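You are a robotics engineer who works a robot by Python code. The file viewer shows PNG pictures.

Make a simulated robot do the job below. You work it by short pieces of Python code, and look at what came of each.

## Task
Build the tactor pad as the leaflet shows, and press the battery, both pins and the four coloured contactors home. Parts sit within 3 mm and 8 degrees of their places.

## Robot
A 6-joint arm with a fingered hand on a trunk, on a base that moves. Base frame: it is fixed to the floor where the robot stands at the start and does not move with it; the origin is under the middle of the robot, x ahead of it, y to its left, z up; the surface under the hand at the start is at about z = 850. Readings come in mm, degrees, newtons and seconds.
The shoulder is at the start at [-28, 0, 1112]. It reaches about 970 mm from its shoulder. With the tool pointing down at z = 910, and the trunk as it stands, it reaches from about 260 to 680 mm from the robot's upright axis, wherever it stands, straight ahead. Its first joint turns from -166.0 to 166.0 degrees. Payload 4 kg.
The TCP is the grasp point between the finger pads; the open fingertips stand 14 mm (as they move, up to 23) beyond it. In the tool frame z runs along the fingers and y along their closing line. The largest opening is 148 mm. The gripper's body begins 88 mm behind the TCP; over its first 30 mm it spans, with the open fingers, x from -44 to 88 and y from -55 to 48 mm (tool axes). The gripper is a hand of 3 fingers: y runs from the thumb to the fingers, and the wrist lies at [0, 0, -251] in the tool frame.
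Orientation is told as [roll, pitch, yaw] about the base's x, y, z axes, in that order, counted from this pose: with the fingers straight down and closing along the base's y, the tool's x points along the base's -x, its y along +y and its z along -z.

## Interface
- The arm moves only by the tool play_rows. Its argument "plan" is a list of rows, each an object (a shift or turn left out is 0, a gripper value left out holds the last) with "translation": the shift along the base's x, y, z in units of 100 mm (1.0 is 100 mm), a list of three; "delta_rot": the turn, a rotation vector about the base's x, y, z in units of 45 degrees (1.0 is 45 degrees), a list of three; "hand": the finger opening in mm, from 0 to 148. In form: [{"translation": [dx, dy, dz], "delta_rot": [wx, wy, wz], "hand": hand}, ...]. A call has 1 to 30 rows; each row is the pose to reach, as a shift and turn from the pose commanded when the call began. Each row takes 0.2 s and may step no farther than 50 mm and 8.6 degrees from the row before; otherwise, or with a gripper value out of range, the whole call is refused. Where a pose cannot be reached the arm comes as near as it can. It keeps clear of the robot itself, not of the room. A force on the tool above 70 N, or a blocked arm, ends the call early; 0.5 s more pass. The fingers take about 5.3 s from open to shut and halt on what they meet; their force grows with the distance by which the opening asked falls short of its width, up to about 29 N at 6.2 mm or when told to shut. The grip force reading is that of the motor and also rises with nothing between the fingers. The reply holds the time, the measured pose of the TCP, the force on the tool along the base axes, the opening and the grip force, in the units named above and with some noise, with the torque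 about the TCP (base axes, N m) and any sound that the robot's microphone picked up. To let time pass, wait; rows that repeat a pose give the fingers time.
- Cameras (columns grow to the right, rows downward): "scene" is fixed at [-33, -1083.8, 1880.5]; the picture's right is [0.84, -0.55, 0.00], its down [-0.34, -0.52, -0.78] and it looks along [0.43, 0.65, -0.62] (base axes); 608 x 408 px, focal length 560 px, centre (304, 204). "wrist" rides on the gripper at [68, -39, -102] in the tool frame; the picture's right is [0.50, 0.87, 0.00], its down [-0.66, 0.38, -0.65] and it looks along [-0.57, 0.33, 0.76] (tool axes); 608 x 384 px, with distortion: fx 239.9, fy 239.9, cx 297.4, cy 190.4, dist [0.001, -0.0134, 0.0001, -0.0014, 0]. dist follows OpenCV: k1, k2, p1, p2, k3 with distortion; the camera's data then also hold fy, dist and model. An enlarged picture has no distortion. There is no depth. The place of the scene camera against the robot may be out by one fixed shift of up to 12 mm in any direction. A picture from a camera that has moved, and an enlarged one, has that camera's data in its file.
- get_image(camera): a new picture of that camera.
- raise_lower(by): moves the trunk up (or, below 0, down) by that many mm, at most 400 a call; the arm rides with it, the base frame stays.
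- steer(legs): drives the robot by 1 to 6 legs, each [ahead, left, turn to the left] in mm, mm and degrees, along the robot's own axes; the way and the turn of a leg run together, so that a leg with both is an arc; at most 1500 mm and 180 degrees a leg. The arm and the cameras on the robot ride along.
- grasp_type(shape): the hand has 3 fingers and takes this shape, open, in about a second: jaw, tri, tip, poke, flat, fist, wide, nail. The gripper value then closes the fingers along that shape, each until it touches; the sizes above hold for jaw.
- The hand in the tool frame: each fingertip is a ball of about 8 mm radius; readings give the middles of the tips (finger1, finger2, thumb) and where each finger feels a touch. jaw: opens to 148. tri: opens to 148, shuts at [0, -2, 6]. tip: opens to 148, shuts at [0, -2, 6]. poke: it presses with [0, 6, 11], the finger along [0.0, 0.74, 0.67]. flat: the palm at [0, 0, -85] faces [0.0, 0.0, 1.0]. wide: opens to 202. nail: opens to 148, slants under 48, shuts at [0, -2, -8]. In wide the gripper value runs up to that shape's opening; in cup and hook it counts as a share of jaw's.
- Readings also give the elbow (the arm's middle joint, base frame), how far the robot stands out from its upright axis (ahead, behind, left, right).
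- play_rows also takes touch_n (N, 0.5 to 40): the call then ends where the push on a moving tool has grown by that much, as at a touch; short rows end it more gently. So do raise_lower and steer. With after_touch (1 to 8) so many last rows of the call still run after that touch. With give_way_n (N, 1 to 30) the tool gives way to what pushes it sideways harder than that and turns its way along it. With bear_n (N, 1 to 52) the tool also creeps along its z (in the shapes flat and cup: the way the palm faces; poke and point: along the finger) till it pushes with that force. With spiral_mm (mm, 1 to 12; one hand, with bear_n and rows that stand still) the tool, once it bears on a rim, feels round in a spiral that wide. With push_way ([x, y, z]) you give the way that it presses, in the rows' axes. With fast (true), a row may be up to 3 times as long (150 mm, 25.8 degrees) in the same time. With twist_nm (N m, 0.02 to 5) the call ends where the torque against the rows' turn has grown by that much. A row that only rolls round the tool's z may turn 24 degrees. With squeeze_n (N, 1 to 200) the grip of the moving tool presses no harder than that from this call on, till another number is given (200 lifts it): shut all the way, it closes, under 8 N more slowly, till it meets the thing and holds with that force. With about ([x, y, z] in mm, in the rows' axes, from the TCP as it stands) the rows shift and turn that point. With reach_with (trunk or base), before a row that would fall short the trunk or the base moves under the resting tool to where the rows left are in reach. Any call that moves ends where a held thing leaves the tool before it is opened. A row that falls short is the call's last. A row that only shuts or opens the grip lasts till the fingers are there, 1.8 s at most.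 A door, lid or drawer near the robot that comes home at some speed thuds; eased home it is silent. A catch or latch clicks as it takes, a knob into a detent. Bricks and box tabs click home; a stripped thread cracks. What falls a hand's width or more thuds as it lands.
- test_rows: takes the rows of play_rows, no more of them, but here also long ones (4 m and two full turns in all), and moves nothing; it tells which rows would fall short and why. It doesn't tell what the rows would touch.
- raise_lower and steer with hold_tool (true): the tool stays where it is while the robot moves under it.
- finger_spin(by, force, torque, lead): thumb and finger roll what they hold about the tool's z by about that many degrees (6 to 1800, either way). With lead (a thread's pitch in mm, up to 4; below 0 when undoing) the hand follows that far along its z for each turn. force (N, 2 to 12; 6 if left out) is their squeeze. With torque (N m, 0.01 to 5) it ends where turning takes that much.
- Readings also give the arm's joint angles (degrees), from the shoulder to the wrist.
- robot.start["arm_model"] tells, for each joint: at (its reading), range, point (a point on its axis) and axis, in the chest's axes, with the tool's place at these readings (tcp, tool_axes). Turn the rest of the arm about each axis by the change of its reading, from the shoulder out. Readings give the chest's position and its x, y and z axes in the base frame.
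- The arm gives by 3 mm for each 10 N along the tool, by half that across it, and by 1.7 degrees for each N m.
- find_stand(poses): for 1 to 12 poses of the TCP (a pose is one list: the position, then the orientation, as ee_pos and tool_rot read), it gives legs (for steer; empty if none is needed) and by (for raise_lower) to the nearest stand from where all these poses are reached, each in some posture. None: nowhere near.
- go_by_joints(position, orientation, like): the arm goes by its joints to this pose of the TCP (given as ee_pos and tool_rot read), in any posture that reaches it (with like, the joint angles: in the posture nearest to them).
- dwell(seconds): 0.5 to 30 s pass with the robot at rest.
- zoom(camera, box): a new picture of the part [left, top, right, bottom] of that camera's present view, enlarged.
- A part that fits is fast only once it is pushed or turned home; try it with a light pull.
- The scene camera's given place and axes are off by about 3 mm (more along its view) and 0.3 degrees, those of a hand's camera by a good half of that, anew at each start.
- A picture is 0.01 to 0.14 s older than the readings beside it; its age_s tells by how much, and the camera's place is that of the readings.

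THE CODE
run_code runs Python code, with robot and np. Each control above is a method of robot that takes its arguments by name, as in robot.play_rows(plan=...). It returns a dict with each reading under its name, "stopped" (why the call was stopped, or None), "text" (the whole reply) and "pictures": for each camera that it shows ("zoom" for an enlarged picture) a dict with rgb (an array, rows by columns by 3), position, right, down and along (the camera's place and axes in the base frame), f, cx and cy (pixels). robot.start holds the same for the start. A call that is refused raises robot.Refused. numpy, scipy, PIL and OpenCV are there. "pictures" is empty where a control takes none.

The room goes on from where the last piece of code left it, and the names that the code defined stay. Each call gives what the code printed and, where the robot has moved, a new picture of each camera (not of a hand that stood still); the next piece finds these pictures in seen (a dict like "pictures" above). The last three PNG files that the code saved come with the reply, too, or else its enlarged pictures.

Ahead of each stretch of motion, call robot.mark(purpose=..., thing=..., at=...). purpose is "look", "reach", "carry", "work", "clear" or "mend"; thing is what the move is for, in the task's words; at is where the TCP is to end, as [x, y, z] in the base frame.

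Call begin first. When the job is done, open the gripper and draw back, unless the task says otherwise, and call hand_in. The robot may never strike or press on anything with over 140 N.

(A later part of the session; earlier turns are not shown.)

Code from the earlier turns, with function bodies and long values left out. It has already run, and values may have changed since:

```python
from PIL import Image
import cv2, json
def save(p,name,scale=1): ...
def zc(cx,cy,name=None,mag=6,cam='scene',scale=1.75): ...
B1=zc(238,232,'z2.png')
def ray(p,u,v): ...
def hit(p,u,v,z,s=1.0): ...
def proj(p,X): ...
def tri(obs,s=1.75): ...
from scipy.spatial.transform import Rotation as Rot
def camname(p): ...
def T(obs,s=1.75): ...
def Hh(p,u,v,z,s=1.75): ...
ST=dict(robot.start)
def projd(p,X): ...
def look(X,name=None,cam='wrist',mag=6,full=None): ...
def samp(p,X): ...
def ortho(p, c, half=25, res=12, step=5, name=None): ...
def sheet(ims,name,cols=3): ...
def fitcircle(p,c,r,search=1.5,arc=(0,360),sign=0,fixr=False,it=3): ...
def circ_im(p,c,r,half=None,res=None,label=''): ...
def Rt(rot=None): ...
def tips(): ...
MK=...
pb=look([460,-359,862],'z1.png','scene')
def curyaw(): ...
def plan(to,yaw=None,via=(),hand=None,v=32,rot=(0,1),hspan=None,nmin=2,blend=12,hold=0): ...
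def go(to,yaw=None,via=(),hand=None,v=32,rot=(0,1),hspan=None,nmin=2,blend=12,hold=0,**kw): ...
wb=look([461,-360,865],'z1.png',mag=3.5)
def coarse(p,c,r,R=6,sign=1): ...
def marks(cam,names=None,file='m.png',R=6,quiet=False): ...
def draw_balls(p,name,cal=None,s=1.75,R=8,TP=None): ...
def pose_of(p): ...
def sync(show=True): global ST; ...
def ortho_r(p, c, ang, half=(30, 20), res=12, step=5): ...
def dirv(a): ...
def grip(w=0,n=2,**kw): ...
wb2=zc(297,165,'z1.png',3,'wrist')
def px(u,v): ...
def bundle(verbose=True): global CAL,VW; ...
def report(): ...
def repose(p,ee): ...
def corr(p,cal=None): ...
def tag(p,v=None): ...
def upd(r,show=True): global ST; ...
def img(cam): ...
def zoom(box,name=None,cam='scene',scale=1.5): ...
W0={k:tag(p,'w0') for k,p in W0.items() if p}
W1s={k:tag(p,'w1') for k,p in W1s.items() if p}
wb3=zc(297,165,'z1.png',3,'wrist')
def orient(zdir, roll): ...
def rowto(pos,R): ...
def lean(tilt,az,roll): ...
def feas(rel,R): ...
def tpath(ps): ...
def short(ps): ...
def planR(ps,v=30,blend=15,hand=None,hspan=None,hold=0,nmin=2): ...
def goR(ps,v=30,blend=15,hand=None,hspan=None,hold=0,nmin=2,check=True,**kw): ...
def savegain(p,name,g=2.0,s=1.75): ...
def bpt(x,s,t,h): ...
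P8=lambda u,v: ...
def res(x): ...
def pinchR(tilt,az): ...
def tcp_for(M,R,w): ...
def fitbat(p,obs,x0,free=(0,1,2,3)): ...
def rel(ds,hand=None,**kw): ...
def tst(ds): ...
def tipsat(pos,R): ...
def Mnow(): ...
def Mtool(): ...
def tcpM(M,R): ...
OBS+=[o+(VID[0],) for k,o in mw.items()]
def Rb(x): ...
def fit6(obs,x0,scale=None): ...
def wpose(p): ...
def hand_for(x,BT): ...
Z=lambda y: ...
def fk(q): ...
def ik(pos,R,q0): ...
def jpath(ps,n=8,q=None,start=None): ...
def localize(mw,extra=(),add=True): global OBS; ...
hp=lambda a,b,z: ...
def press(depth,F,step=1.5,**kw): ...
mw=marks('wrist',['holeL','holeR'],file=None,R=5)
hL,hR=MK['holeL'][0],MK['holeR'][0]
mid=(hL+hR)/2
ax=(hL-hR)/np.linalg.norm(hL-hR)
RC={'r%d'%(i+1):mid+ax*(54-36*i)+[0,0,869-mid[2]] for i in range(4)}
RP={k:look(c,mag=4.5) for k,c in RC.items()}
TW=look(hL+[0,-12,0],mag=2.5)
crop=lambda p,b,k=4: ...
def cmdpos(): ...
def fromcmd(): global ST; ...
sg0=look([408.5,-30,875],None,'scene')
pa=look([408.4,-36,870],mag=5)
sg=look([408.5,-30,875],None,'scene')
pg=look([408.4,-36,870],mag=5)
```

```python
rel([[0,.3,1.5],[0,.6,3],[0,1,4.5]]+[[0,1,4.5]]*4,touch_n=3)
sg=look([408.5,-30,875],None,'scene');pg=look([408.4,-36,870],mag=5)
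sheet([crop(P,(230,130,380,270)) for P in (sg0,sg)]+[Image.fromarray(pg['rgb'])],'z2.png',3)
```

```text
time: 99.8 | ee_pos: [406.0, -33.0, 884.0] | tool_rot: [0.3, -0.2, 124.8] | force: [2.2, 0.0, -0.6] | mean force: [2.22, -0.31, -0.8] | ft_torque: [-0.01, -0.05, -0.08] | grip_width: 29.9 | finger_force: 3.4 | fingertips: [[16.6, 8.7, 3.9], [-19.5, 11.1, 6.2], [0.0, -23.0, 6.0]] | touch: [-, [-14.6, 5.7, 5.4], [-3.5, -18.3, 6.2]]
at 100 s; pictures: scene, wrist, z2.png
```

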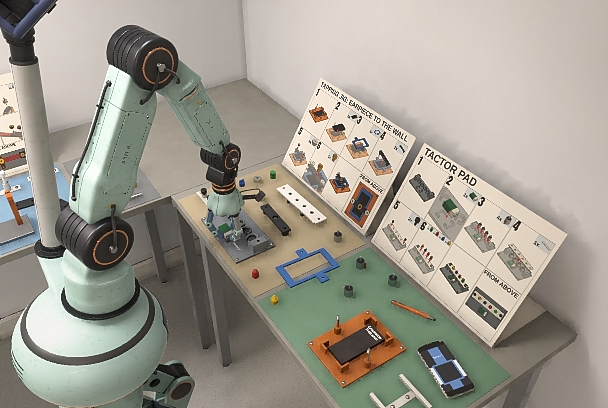

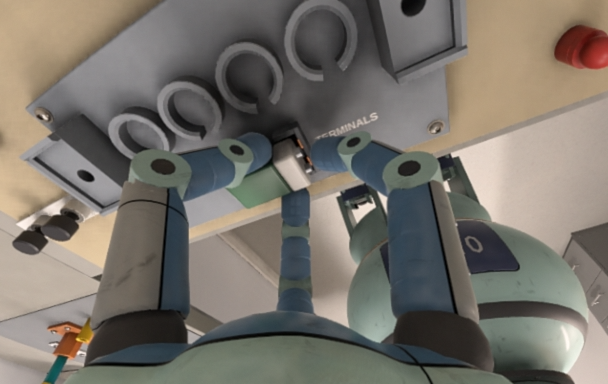

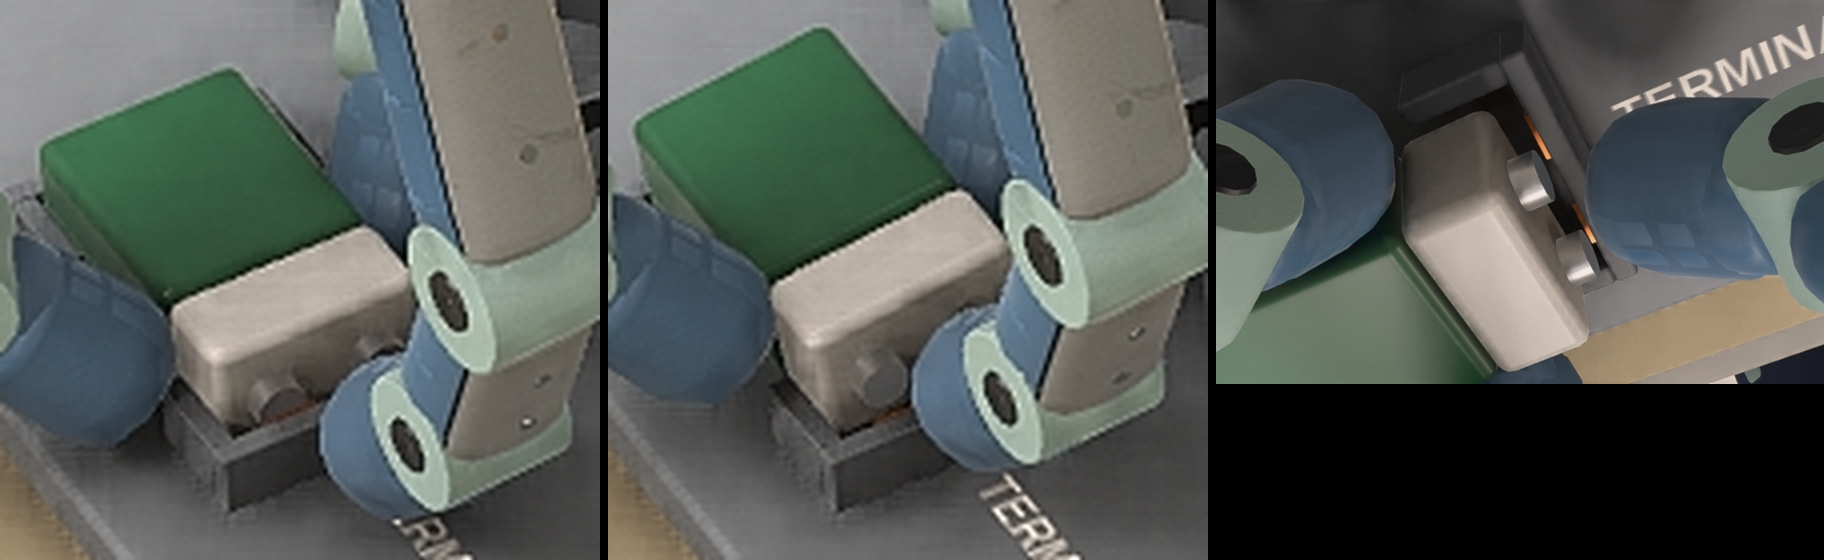

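```python
robot.mark(purpose='work',thing='battery',at=[408.5,-32,894])
rel([[1.2,0,2],[1.6,0,6],[1.6,0,10.5],[1.6,0,10.5]])
print('cmd',cmdpos())
for k in RC: MK[k]=[RC[k]+[0,0,.65],15.7]
def marks(cam,names=None,file=None,R=4,quiet=True):
    full=img(cam);ims=[];out={}
    for k in names or MK:
        X,r=MK[k];ring=k in RC
        dist=np.linalg.norm(X-full['position']);p=look(X,None,cam,min(6,384/(full['f']*(2*r+8)*1.25/dist)),full)
        if p is None: continue
        sg_=-1 if ring else 1
        c,sc=coarse(p,X,r,R,sg_)
        if sc<0.5: continue
        try: c,rr,e=fitcircle(p,c,r,0.8,sign=sg_,arc=(-155,155) if ring else (0,360))
        except Exception as ex: continue
        if abs(rr-r)>0.25+0.015*r or e>0.1: continue
        out[k]=(k,p,proj(corr(p),c));ims.append(circ_im(p,c,rr,half=rr*1.2+3,label='%s r%.2f e%.2f s%.2f'%(k,rr,e,sc)))
        if not quiet: print(k,c-X,round(rr,2),round(e,2),round(sc,2))
    if ims and file: sheet(ims,file,5)
    return out
for k in RC:
    for P,v in ((RP[k],'w34'),(B1,'s'),(W1s['r12' if k in('r1','r2') else 'r34'],'w1'),(W0['r12' if k in('r1','r2') else 'r34'],'w0')):
        c,rr,e=fitcircle(P,MK[k][0],15.6,1.0,sign=-1,arc=(-155,155));OBS.append((k,P,proj(corr(P),c),v))
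    print(k,c,rr,e)
mw=marks('wrist',['holeL','holeR']+list(RC),quiet=False);localize(mw);bundle(False)
for k in ['holeL','r1','r2','r3','r4','holeR']: print(k,MK[k][0])
sg=look([408.5,-15,880],'z1.png','scene');pg=zc(285,160,'z2.png',4,'wrist');print('map pose',wpose(pg)[0])
```

```text
time: 100.7 | ee_pos: [409.0, -31.5, 894.8] | tool_rot: [0.3, -0.2, 124.9] | force: [-0.5, -0.3, -0.6] | ft_torque: [-0.04, 0.01, 0.02] | grip_width: 30.0 | finger_force: 3.5 | fingertips: [[16.6, 8.7, 3.9], [-19.5, 11.1, 6.2], [0.0, -23.0, 6.0]] | touch: [-, [-15.5, 5.9, 4.8], [-2.9, -18.5, 6.7]]
cmd [408.55 -32.65 894.04]
r1 [456.15  39.53 869.68] 15.646236207455846 0.08276082397445911
r2 [456.34   3.62 869.66] 15.67461986426754 0.0528888901851574
r3 [456.48 -32.27 869.64] 15.675441046007732 0.047694564409083734
r4 [456.84 -68.17 869.62] 15.650921017750784 0.05570476843347816
holeL [-0.89  0.41  0.  ] 4.33 0.05 0.95
holeR [-0.86  0.21  0.  ] 4.31 0.02 0.61
r1 [-0.88  0.22  0.  ] 15.78 0.04 0.69
r2 [-1.05  0.25  0.  ] 15.7 0.09 0.71
r3 [-0.82  0.23  0.  ] 15.74 0.07 0.77
r4 [-0.91  0.26  0.  ] 15.44 0.02 0.68
view w41 n 6 map-ee [ 0.87 -0.22 -0.09] max res 1.6
cal [-5.04  1.12 -6.   -0.12 -0.13  0.01  2.2   1.52 -3.41  0.   -0.12  0.3 ] sd [1.09 0.87 1.53 0.03 0.05 0.04 0.25 0.58 0.61 0.03 0.04 0.04] rms 0.72
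outliers [('r2', 'w34', np.float64(3.4))]
holeL [455.61  73.13 882.73]
r1 [455.77  39.1  870.21]
r2 [455.96   3.17 870.18]
r3 [456.24 -32.71 870.11]
r4 [456.53 -68.62 870.23]
holeR [ 456.76 -102.6   882.58]
map pose [408.94 -31.89 894.61]
at 101 s; pictures: scene, wrist, z1.png, z2.png
```

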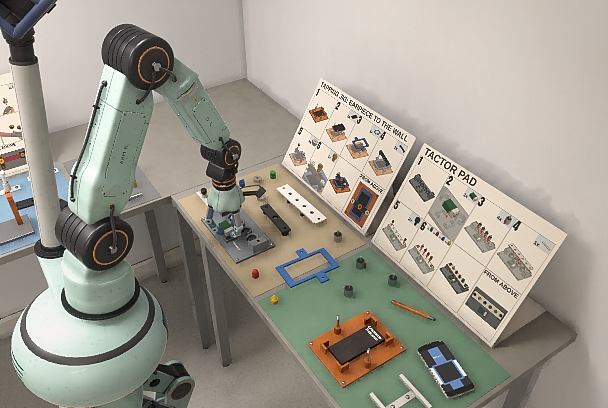

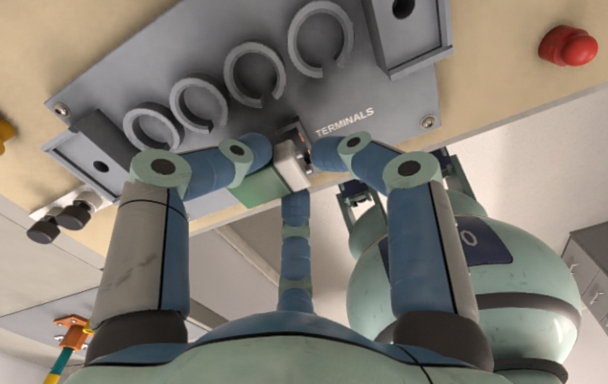

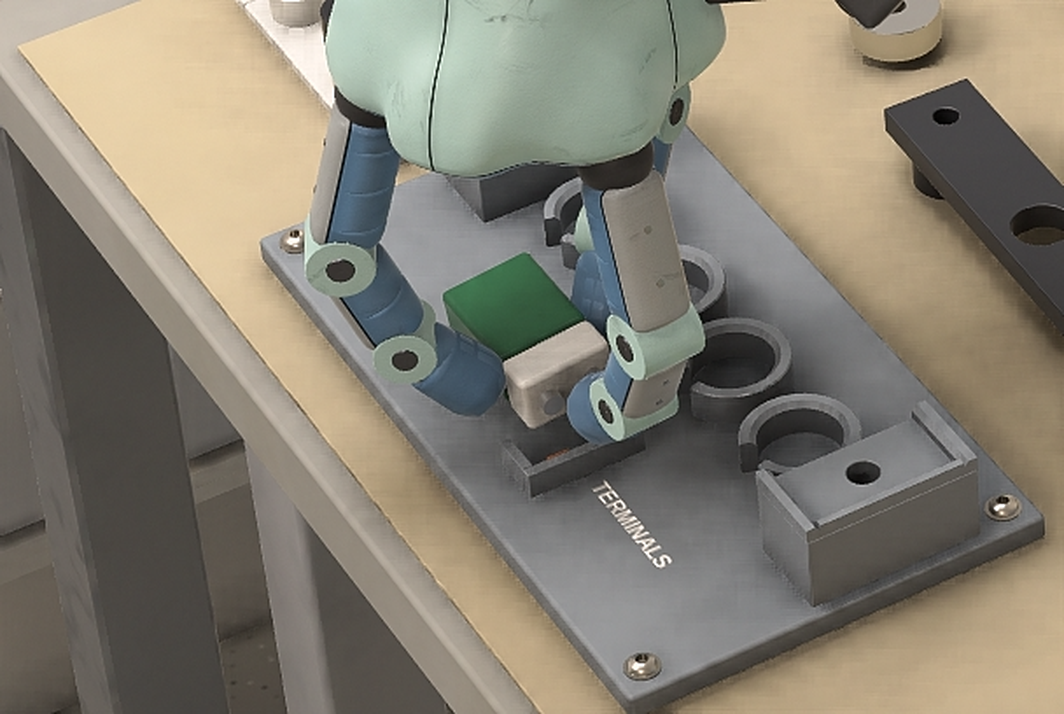

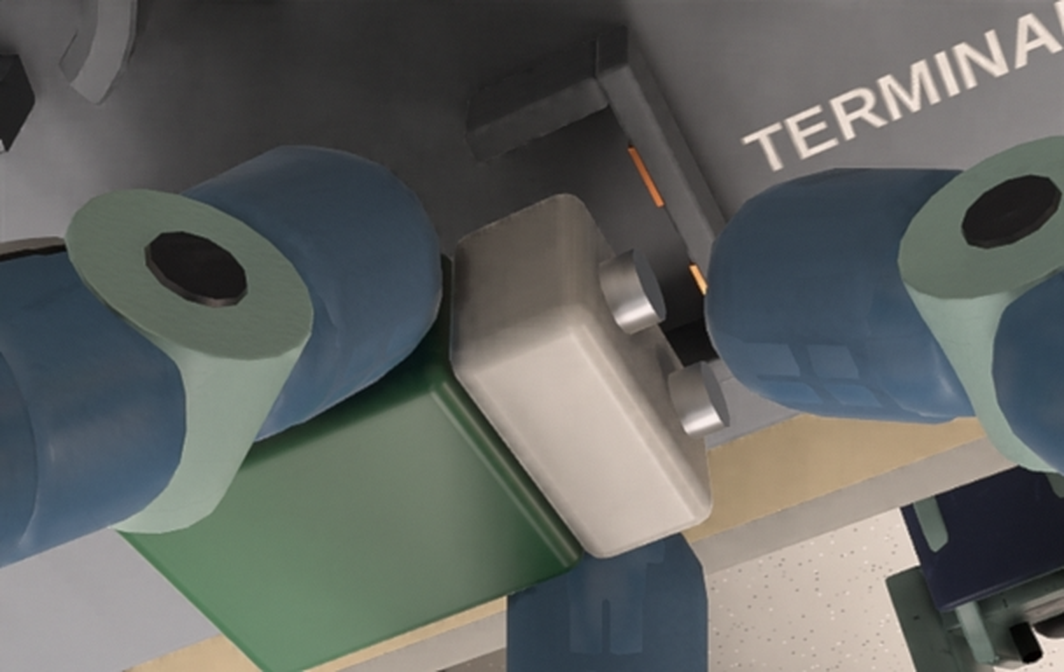

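```python
HC=np.array([408.0,-15.05,0])
ob=[(pg,(-25.6,-6.35,8.3),(649,285)),(pg,(-25.6,6.35,8.3),(714,393)),(sg,(-25.6,6.35,8.3),(554,403)),
(pg,(21.8,12.4,16.1),(265,676)),(pg,(-21.8,12.4,16.1),(711,517)),(pg,(-21.8,-12.4,.5),(573,192)),(sg,(21.8,12.4,16.1),(442,293)),(sg,(21.8,-12.4,16.1),(527,252)),(sg,(-21.8,12.4,.5),(528,430))]
xb=fit6(ob,[408,-14,877,90,0,0],1.005)
for m in [(22.2,0,0),(-25.6,0,0)]: print(m,xb[:3]+Rb(xb)@np.array(m)*1.005)
print(hp(0,24.7,0),hp(0,-24.7,0))
```

```text
[409.24 -14.03 877.03  89.94   0.14  -5.64   1.  ] scale 1.000 [ 1.4  0.1 -0.1  0.4 -0.8  1.8  1.3  0.3 -1.9  1.5 -0.8 -1.9  0.  -0.4
  0.1 -0.5  1.2 -0.   0. ]
(22.2, 0, 0) [409.27   8.28 876.97]
(-25.6, 0, 0) [409.22 -39.75 877.09]
[407.81   9.65   0.  ] [408.19 -39.75   0.  ]
at 101 s; pictures: none, as the robot has not moved
```

```python
t,R=wpose(pg);BT=(R.T@(xb[:3]-t),R.T@Rb(xb))
def rows_map(targets,t,R):
    return [{'translation':((tt-t)/100).tolist(),'delta_rot':((RR*Rot.from_matrix(R).inv()).as_rotvec(degrees=True)/45).tolist()} for tt,RR in targets]
rows=rows_map([hand_for([408.0,-13.3,z,90.4,0,0],BT) for z in (875,872,869.5,867,865,864,864,864)],t,R)
print(robot.test_rows(plan=rows)['text'][:60])
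upd(robot.play_rows(plan=rows,touch_n=3))
def shift(pa,pb_,box,up=8):
    A=pa['rgb'][box[1]:box[3],box[0]:box[2]].astype(np.float32);m=14;B=pb_['rgb'][box[1]-m:box[3]+m,box[0]-m:box[2]+m].astype(np.float32)
    f=lambda I:cv2.resize(I,None,fx=up,fy=up,interpolation=cv2.INTER_CUBIC)
    S=cv2.matchTemplate(f(B),f(A),cv2.TM_CCOEFF_NORMED);j,i=np.unravel_index(S.argmax(),S.shape);return np.array([i/up-m,j/up-m]),round(float(S.max()),2)
def dz_scene(pa,pb_,X,half=14):
    u,v=np.round(proj(corr(pa),X)).astype(int);d,sc=shift(pa,pb_,(u-half,v-half,u+half,v+half))
    g=proj(corr(pa),np.array(X)+[0,0,1])-proj(corr(pa),X);return 'dz %.2f side %.2f (%.2f)'%(d@g/(g@g),(d[0]*g[1]-d[1]*g[0])/np.linalg.norm(g)/2.2,sc)
sg=look([408.5,-30,875],None,'scene');print(sg['cx'],sg0['cx'],sg['cy'],sg0['cy'],dz_scene(sg0,sg,[408,-24,877.5]))
sheet([crop(P,(230,130,380,270)) for P in (sg0,sg)],'z2.png',3)
```

```text
every row is in reach
fingertips at the last pose, as now be
time: 102.5 | ee_pos: [410.9, -32.0, 881.7] | tool_rot: [4.5, -3.5, 125.2] | force: [-0.7, 0.2, 0.0] | mean force: [-0.49, 0.07, -0.56] | ft_torque: [-0.02, -0.02, 0.0] | grip_width: 30.0 | finger_force: 2.9 | fingertips: [[16.6, 8.7, 3.9], [-18.8, 12.3, 6.2], [0.2, -23.0, 5.3]] | touch: [-, [-15.2, 5.6, 5.2], [-4.1, -18.1, 5.5]]
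751.3 751.3 22.2 22.9 dz 5.14 side -1.82 (1.00)
at 103 s; pictures: scene, wrist, z2.png
```

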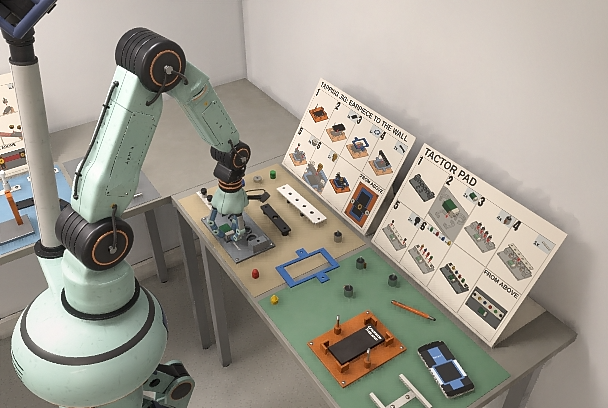

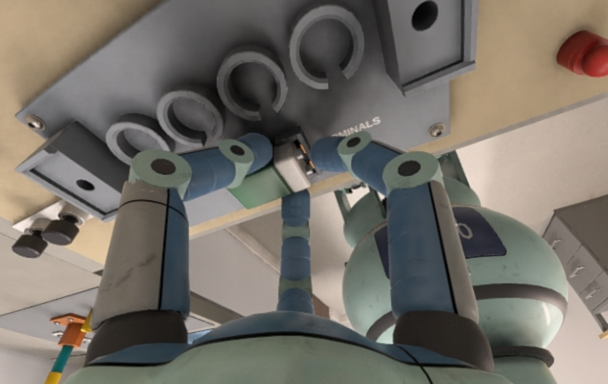

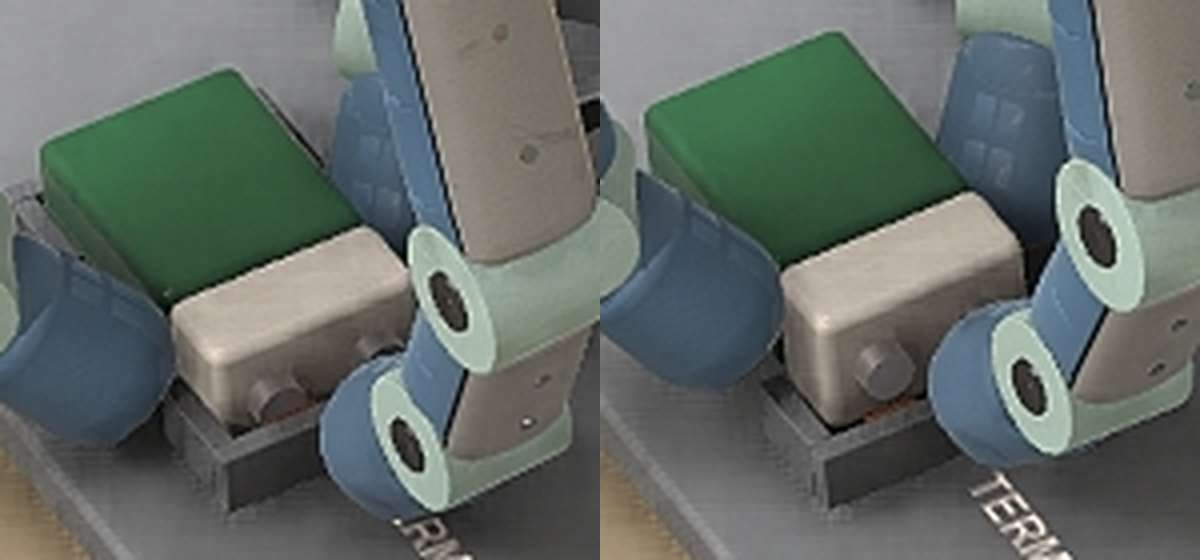

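```python
SG=[sg]
for k in range(4):
    r=robot.play_rows(plan=[{'translation':[0,0,-.017]}]*3);upd(r,False)
    SG.append(look([408.5,-30,875],None,'scene'));print(r['ee_pos'],r.get('mean force'),r.get('sound'),dz_scene(sg0,SG[-1],[408,-24,877.5]),[l for l in r['text'].split('\n') if 'sound' in l or 'hear' in l])
```

```text
[410.8, -31.9, 878.5] [0.18, -0.41, -0.03] None dz 4.47 side -2.28 (1.00) []
[410.1, -31.9, 877.1] [0.01, -0.22, -0.14] None dz 3.54 side -4.43 (0.99) []
[409.5, -31.5, 876.8] [0.45, 0.28, 1.17] None dz 0.73 side 0.85 (0.99) []
[409.3, -31.0, 876.3] [1.73, -0.34, 4.19] None dz 0.34 side 2.26 (1.00) []
at 106 s; pictures: scene, wrist, 763_zoom.png, 765_zoom.png, 767_zoom.png
```

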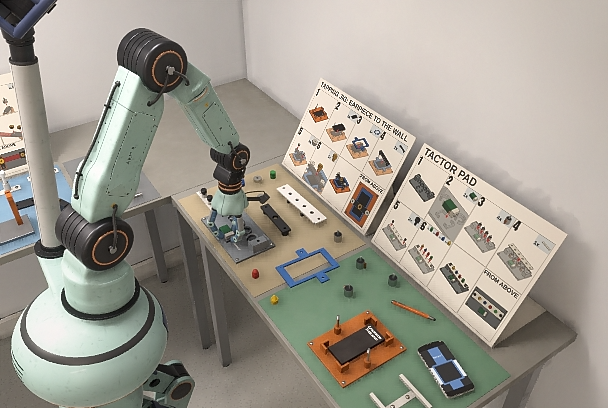

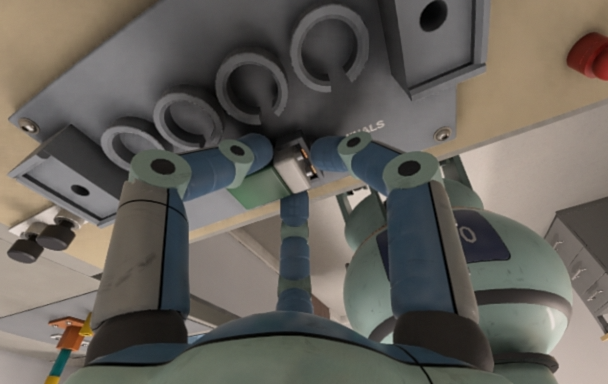

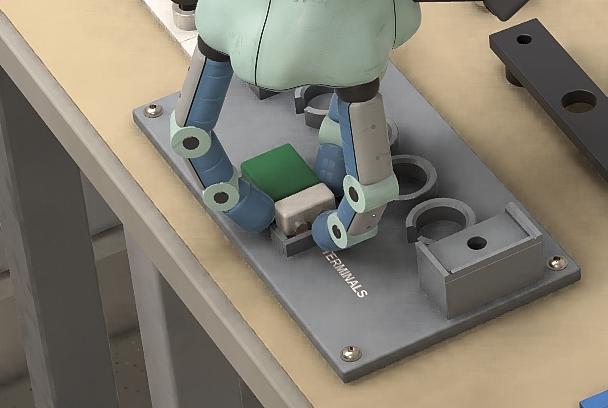

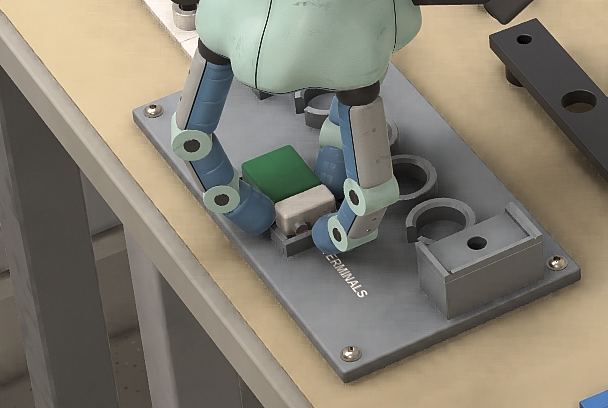

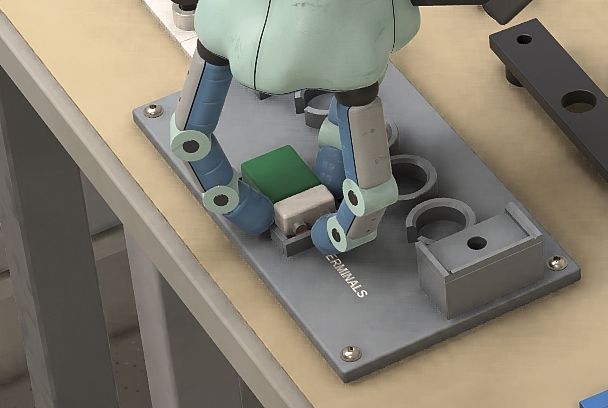

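```python
rel([[0,0,1.5],[0,0,2],[0,0,2],[0,0,2]],hand=38);fromcmd()
go([408,-24,899],-230,via=[[409,-31,897]],v=9,blend=2)
sA=look([408.5,-30,875],None,'scene')
go([408,-13.5,897],-228,hand=0,v=4,hold=5)
pa=look([408.4,-36,870],mag=6)
upd(robot.play_rows(plan=[{}]*2,bear_n=6,squeeze_n=200))
upd(robot.play_rows(plan=[{}]*7,bear_n=40))
sB=look([408.5,-30,875],None,'scene');pg=look([408.4,-36,870],mag=6)
print(shift(sA,sB,(272,200,335,228)),shift(sg0,sA,(240,140,300,185)))
sheet([crop(P,(230,130,380,270)) for P in (sA,sB)]+[Image.fromarray(P['rgb']) for P in (pa,pg)],'z2.png',2)
```

```text
time: 106.5 | ee_pos: [408.9, -30.8, 876.3] | tool_rot: [4.4, -3.3, 125.1] | force: [-0.3, 0.2, 1.3] | mean force: [-0.42, -0.52, 1.37] | ft_torque: [0.03, 0.0, -0.03] | grip_width: 37.7 | finger_force: 0.0 | fingertips: [[19.9, 11.2, 4.9], [-22.5, 13.2, 5.8], [-0.7, -26.4, 4.6]] | touch: [-, -, [4.4, -27.4, 14.6]]
cmd-ee [ 0.43 -1.58 -0.49]
time: 107.8 | ee_pos: [408.3, -24.1, 898.7] | tool_rot: [0.6, -0.3, 129.9] | force: [-0.2, 0.5, 0.4] | ft_torque: [0.01, -0.01, 0.01] | grip_width: 38.8 | finger_force: 0.0 | fingertips: [[22.9, 12.7, 5.3], [-23.5, 14.2, 6.0], [-0.1, -26.7, 6.2]]
time: 109.7 | ee_pos: [407.7, -14.6, 897.7] | tool_rot: [-0.5, -0.1, 132.1] | force: [-0.3, 0.1, 0.0] | mean force: [0.19, 0.2, -0.25] | ft_torque: [-0.02, -0.02, -0.01] | grip_width: 0.0 | finger_force: 3.3 | fingertips: [[7.1, 3.3, 5.8], [-6.1, 4.3, 6.1], [0.1, -5.6, 6.6]]
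time: 110.6 | ee_pos: [407.9, -13.6, 893.7] | tool_rot: [-0.5, -0.1, 132.1] | force: [-0.7, -0.5, -0.6] | mean force: [0.32, 0.07, -0.21] | ft_torque: [0.02, 0.01, 0.01] | grip_width: 0.0 | finger_force: 2.8 | fingertips: [[7.0, 4.0, 7.1], [-6.1, 4.3, 6.1], [-0.2, -6.1, 7.2]]
time: 112.2 | ee_pos: [408.2, -12.9, 891.9] | tool_rot: [-0.7, 0.2, 132.1] | force: [-3.3, 3.0, 41.7] | mean force: [-1.43, 0.93, 29.79] | ft_torque: [0.09, 0.06, -0.02] | grip_width: 0.0 | finger_force: 28.9 | fingertips: [[5.1, 4.3, 5.2], [-4.3, 3.4, 5.6], [0.5, -4.5, 5.0]]
(array([0.12, 0.38]), 0.82) (array([-0.75, -1.38]), 0.98)
at 112 s; pictures: scene, wrist, z2.png
```

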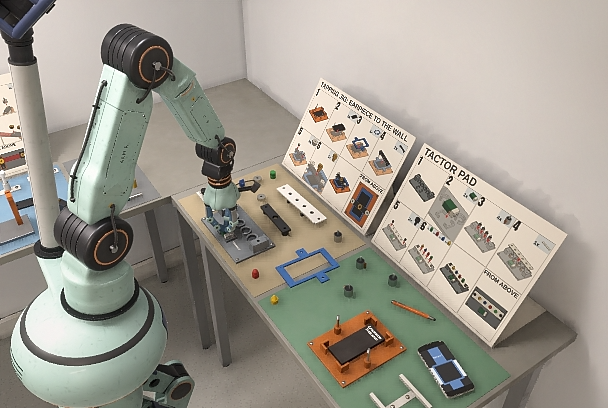

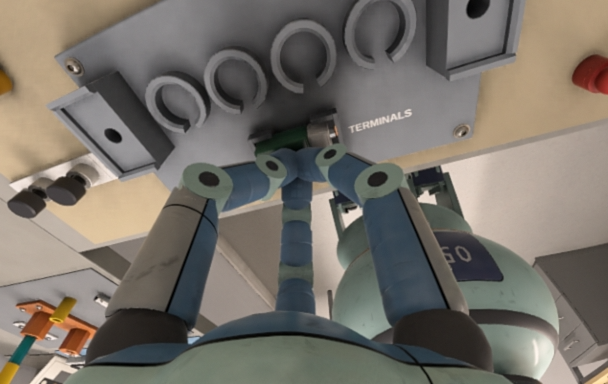

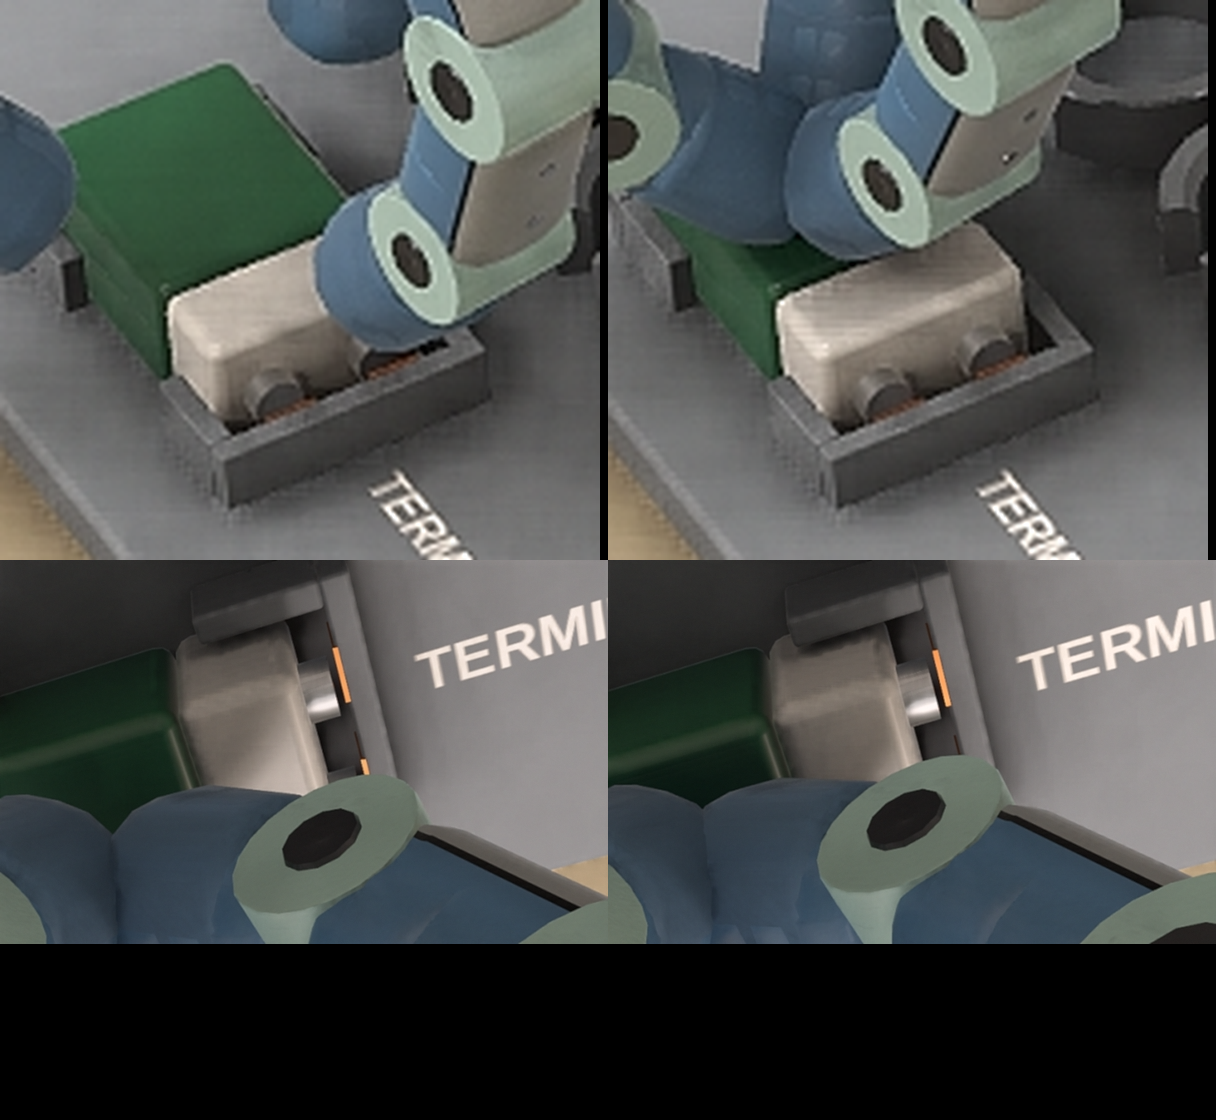

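```python
fromcmd()
go([407.7,-28,899],-237.5,via=[[408,-13.5,898]],hand=39,hspan=.5,v=7,blend=3,hold=5);fromcmd()
go([407.7,-31,877.5],-237.5,via=[[407.7,-31,896]],v=9,blend=1,touch_n=5)
sA=look([408.5,-30,875],None,'scene')
rel([[0,0,0]]*4,hand=26,squeeze_n=3)
BB=(236,140,305,182);WB=(272,200,300,228)
def pullstep(d,n=5):
    r=robot.play_rows(plan=[{'translation':(np.array(d)/100).tolist()}]*n);upd(r,False);return r
sB=look([408.5,-30,875],None,'scene');print(shift(sA,sB,BB),shift(sA,sB,WB))
for k in range(3):
    r=pullstep([0,0,1]);sB=look([408.5,-30,875],None,'scene');s_=shift(sA,sB,BB);print(r['ee_pos'],r['mean force'],s_,shift(sA,sB,WB))
    if r['mean force'][2]<-1.6 or s_[0][1]<-1.5: break
sheet([crop(P,(230,130,380,270)) for P in (sA,sB)],'z2.png',2)
```

```text
cmd-ee [ -0.93  -0.34 -14.54]
time: 114.7 | ee_pos: [407.1, -28.2, 897.5] | tool_rot: [0.3, -0.2, 122.5] | force: [0.4, -0.4, -0.5] | mean force: [0.04, 0.01, -0.16] | ft_torque: [-0.02, 0.0, -0.05] | grip_width: 38.9 | finger_force: 0.1 | fingertips: [[24.3, 14.1, 5.7], [-23.8, 13.3, 6.4], [-0.2, -27.1, 5.4]]
cmd-ee [1.13 0.09 1.  ]
time: 116.2 | ee_pos: [407.5, -32.3, 877.3] | tool_rot: [0.1, 0.3, 122.5] | force: [-0.1, -0.2, 0.1] | ft_torque: [0.02, 0.02, 0.0] | grip_width: 38.9 | finger_force: 0.0 | fingertips: [[24.3, 14.1, 5.7], [-23.8, 13.3, 6.4], [-0.2, -27.1, 5.4]]
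time: 117.5 | ee_pos: [407.7, -31.8, 877.6] | tool_rot: [0.1, 0.3, 122.5] | force: [0.8, 0.5, 1.3] | mean force: [0.48, 0.29, 0.2] | ft_torque: [0.0, 0.03, -0.03] | grip_width: 28.0 | finger_force: 2.7 | fingertips: [[14.5, 9.4, 3.8], [-19.3, 10.5, 5.9], [0.0, -22.9, 5.7]] | touch: [-, [-14.7, 6.8, 6.5], [-2.4, -16.5, 6.0]]
(array([0.5 , 0.75]), 0.99) (array([0.62, 0.88]), 0.97)
[407.3, -32.2, 878.7] [0.9, 0.09, -0.37] (array([0.38, 0.62]), 0.99) (array([0.38, 0.12]), 0.97)
[407.1, -31.6, 880.8] [1.39, -0.17, -0.8] (array([0.12, 0.12]), 1.0) (array([-0.12, -2.75]), 0.95)
[407.7, -32.5, 879.3] [1.12, 0.02, -0.93] (array([-0.12, -0.25]), 0.99) (array([-0.5, -4.5]), 0.94)
at 121 s; pictures: scene, wrist, z2.png
```

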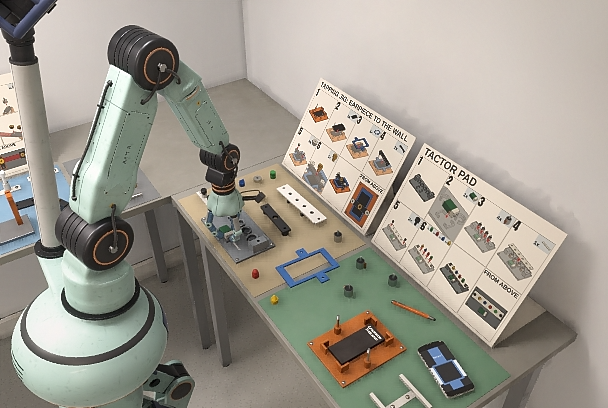

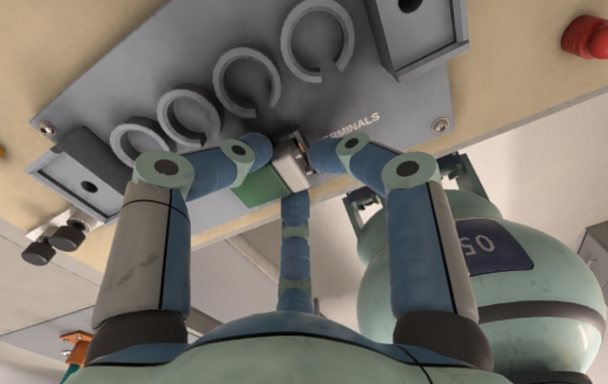

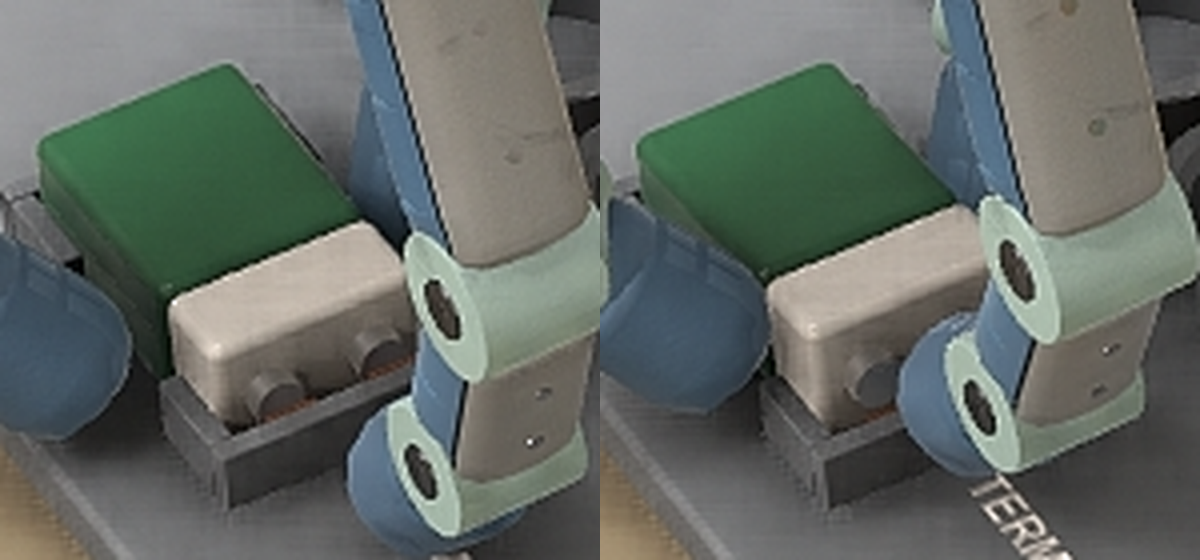

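```python
Ls=[zc(452,204) for _ in range(6)];La=dict(Ls[0]);La['rgb']=np.mean([p['rgb'] for p in Ls],0).astype(np.uint8)
crop(La,(220,150,380,310),6).save('z1.png')
sheet([crop(pb,(240,130,380,280),5),crop(wb2,(195,0,385,150),5)],'z2.png')
import os;print(len(os.listdir('.')),sorted(os.listdir('.'))[:12])
```

```text
12 ['.link', '.mark', '.new', '.shown', 'm1.png', 'm2.png', 'now.json', 'pics', 'printed.txt', 'z1.png', 'z2.png', 'z3.png']
at 121 s; pictures: z1.png, z2.png
```

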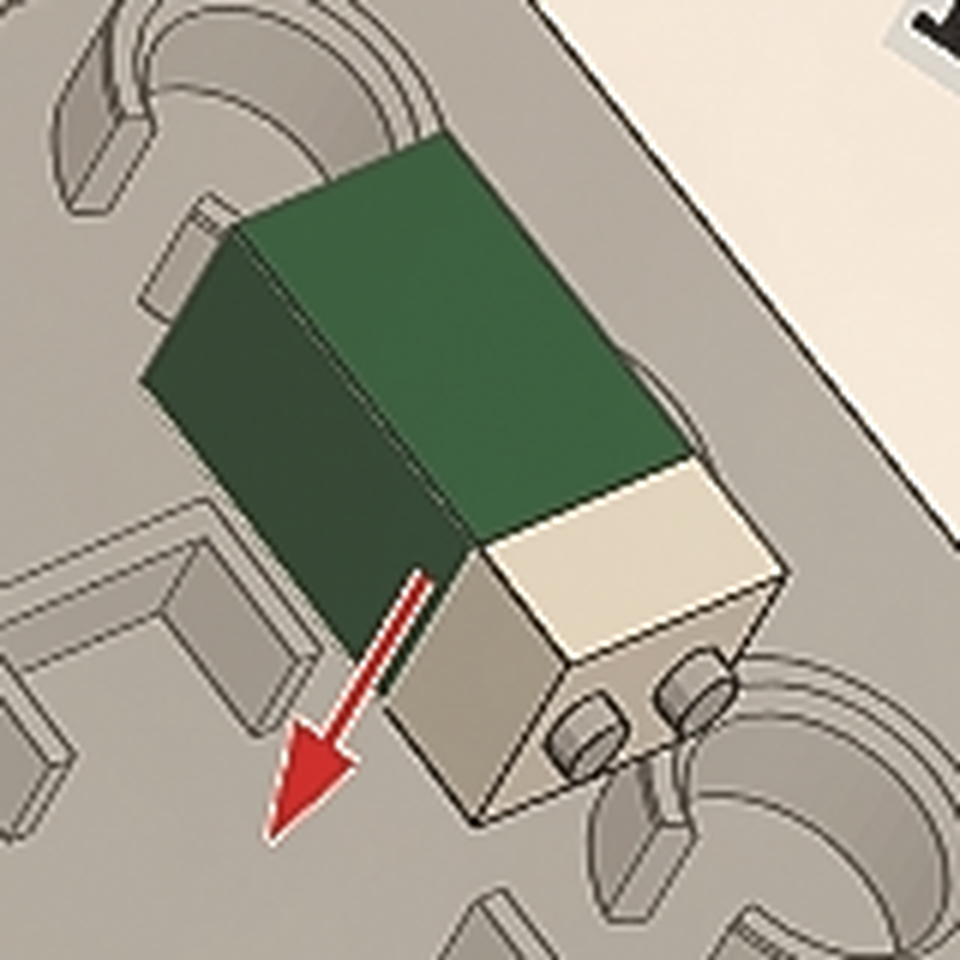

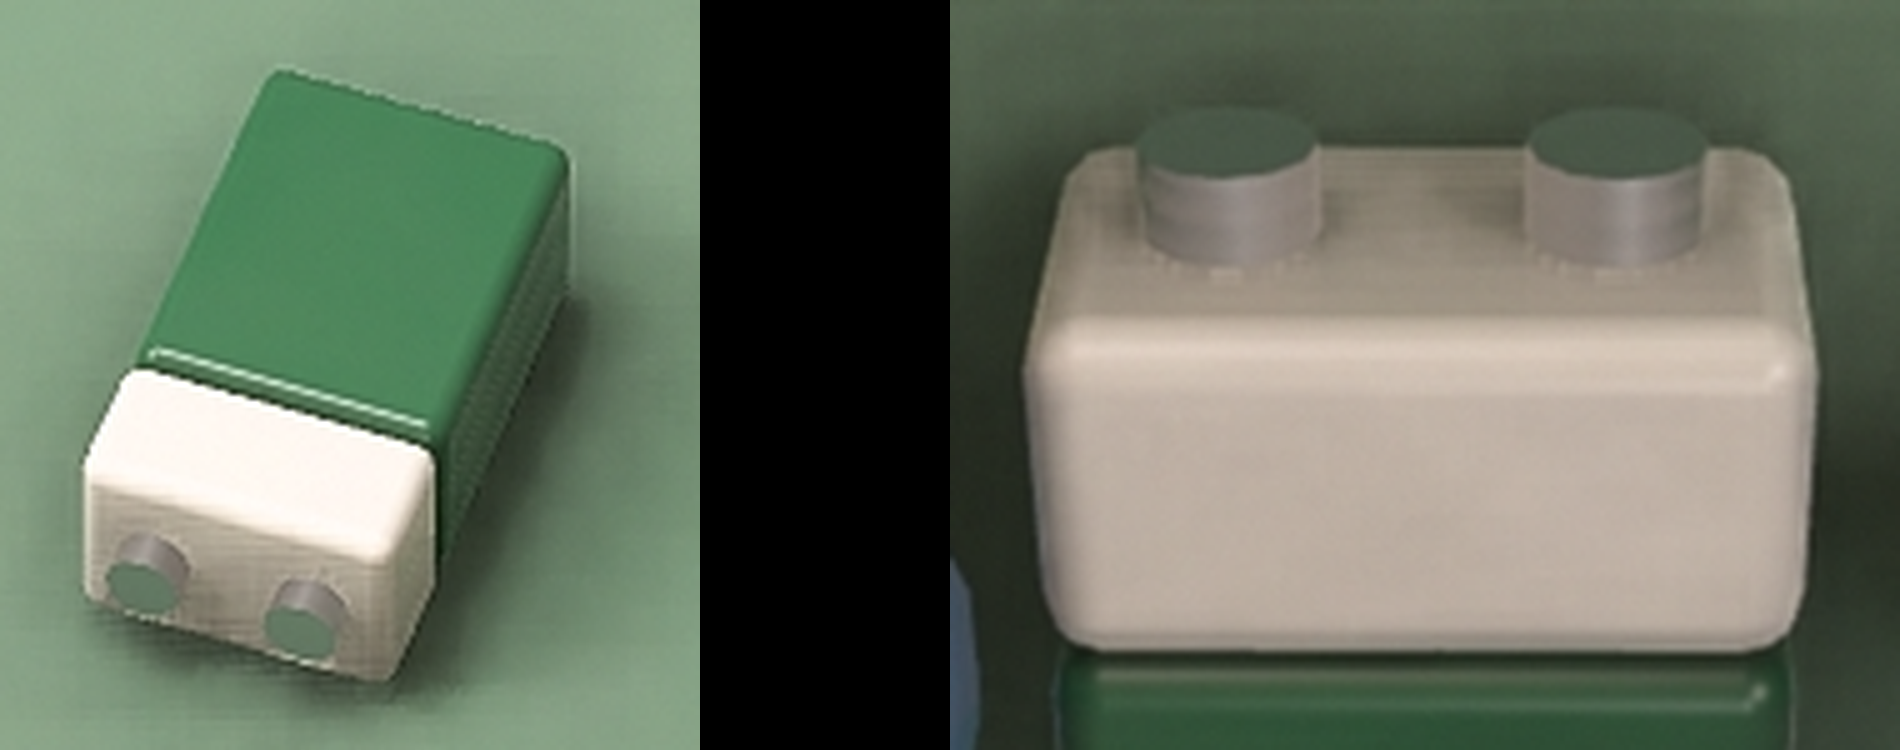

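```python
def avgzoom(cx,cy,mag,cam='wrist',n=12):
    L=[zc(cx,cy,None,mag,cam) for _ in range(n)];q=dict(L[0]);q['rgb']=np.mean([p['rgb'] for p in L],0);print('frame sd',np.std([p['rgb'] for p in L],0).mean());return q
cur=avgzoom(272,175,4.5)
mw=marks('wrist',['holeL','holeR']+list(RC));localize(mw,add=False)
def face(p,x,res=8):
    s,t=np.meshgrid((np.arange(50*res)+.5)/res-25,15-(np.arange(30*res)+.5)/res)
    G=np.array(x[:3])+np.stack([s,t,np.full(s.shape,16.8)],-1)@Rb(x).T;return samp(p,G)
def enh(I,g=25):
    L=np.log(I.mean(2)+5);H=cv2.GaussianBlur(L,(0,0),2)-cv2.medianBlur(np.clip(L*45,0,255).astype(np.uint8),3).astype(np.float32)*0-cv2.GaussianBlur(L,(0,0),10)
    return H,Image.fromarray(np.clip(128+H*128*g*3,0,255).astype(np.uint8)).convert('RGB')
o2=tag(wb2,'w3');o1=tag(wb,'w2');tm=(MK['t1'][0]+MK['t2'][0])/2;x0=list(tm+25.7*dirv(36.9)-[0,0,8.4])+[36.9,0,0]
xc=[407.8,-13.6,862.2,90.4,3.6,0]
F=[face(o1,x0),face(o2,x0),face(wb3,x0),face(cur,xc)]
sheet([Image.fromarray(np.clip(f,0,255).astype(np.uint8)) for f in F]+[enh(f)[1] for f in F],'z1.png',4)
```

```text
frame sd 6.238025904887667
view w57 n 5 map-ee [0.11 1.31 0.92] max res 3.3
at 121 s; pictures: z1.png
```

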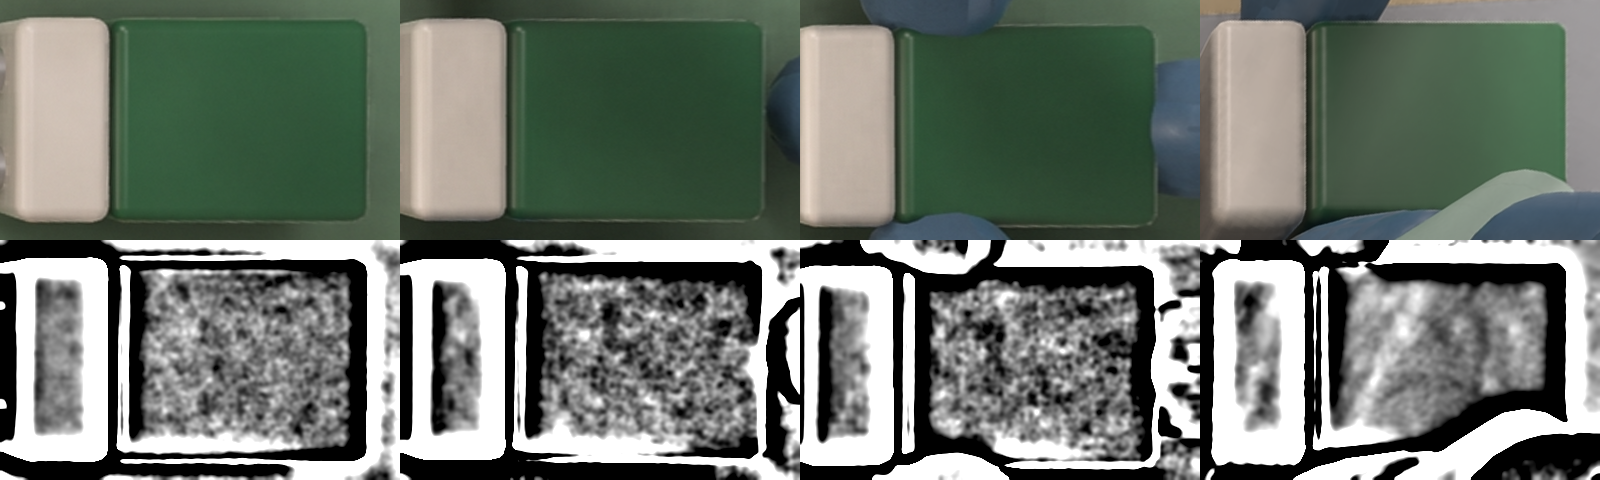

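```python
print('tower corners',Hh(B1,695,583,861),Hh(B1,861,510,861),[ (z,Hh(B1,858,437,z)) for z in (886,888,890)])
robot.mark(purpose='mend',thing='battery',at=[407.9,-31.5,875.5])
rel([[.4,0,-2.5],[.4,0,-2.8],[.4,0,-2.8],[.4,0,-2.8],[.5,0,-4.8],[.5,0,-4.8]],hand=[26,26,34,34,34,34])
rel([[0,0,0]]*4,hand=26,squeeze_n=3)
rel([[0,.3,3],[0,.3,9],[0,.3,18],[0,.3,26],[0,.3,30]])
mw=marks('wrist',['holeL','holeR']+list(RC));localize(mw,add=False)
sg=look([408.5,-15,895],'z1.png','scene');pg=zc(280,165,'z2.png',3.6,'wrist')
```

```text
tower corners [ 432.6  -117.81  861.  ] [ 480.92 -117.58  861.  ] [(886, array([ 481.15, -117.69,  886.  ])), (888, array([ 480.1 , -119.63,  888.  ])), (890, array([ 479.06, -121.57,  890.  ]))]
time: 122.5 | ee_pos: [407.2, -31.4, 876.3] | tool_rot: [0.1, 0.3, 122.6] | force: [-0.3, 0.3, 0.4] | ft_torque: [0.03, -0.02, 0.0] | grip_width: 33.8 | finger_force: 0.1 | fingertips: [[21.1, 12.6, 4.8], [-20.8, 12.0, 5.0], [0.0, -26.1, 5.6]]
time: 123.8 | ee_pos: [407.7, -31.2, 876.3] | tool_rot: [0.1, 0.3, 122.6] | force: [0.5, 0.3, 0.4] | mean force: [0.51, 0.44, -0.07] | ft_torque: [0.01, 0.0, 0.02] | grip_width: 29.5 | finger_force: 2.8 | fingertips: [[15.7, 11.0, 4.2], [-19.8, 11.4, 5.2], [0.1, -21.1, 6.4]] | touch: [-, [-15.1, 6.3, 5.4], [-4.1, -16.9, 5.8]]
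time: 125.2 | ee_pos: [408.5, -31.0, 905.7] | tool_rot: [0.1, 0.3, 122.6] | force: [1.1, -1.2, 0.4] | ft_torque: [-0.01, 0.01, -0.02] | grip_width: 29.3 | finger_force: 3.2 | fingertips: [[15.7, 11.0, 4.2], [-19.8, 11.4, 5.2], [0.1, -21.1, 6.4]] | touch: [-, [-15.8, 6.3, 4.5], [-3.3, -18.0, 5.5]]
view w60 n 3 map-ee [0.87 1.07 0.89] max res 1.5
at 125 s; pictures: scene, wrist, z1.png, z2.png
```

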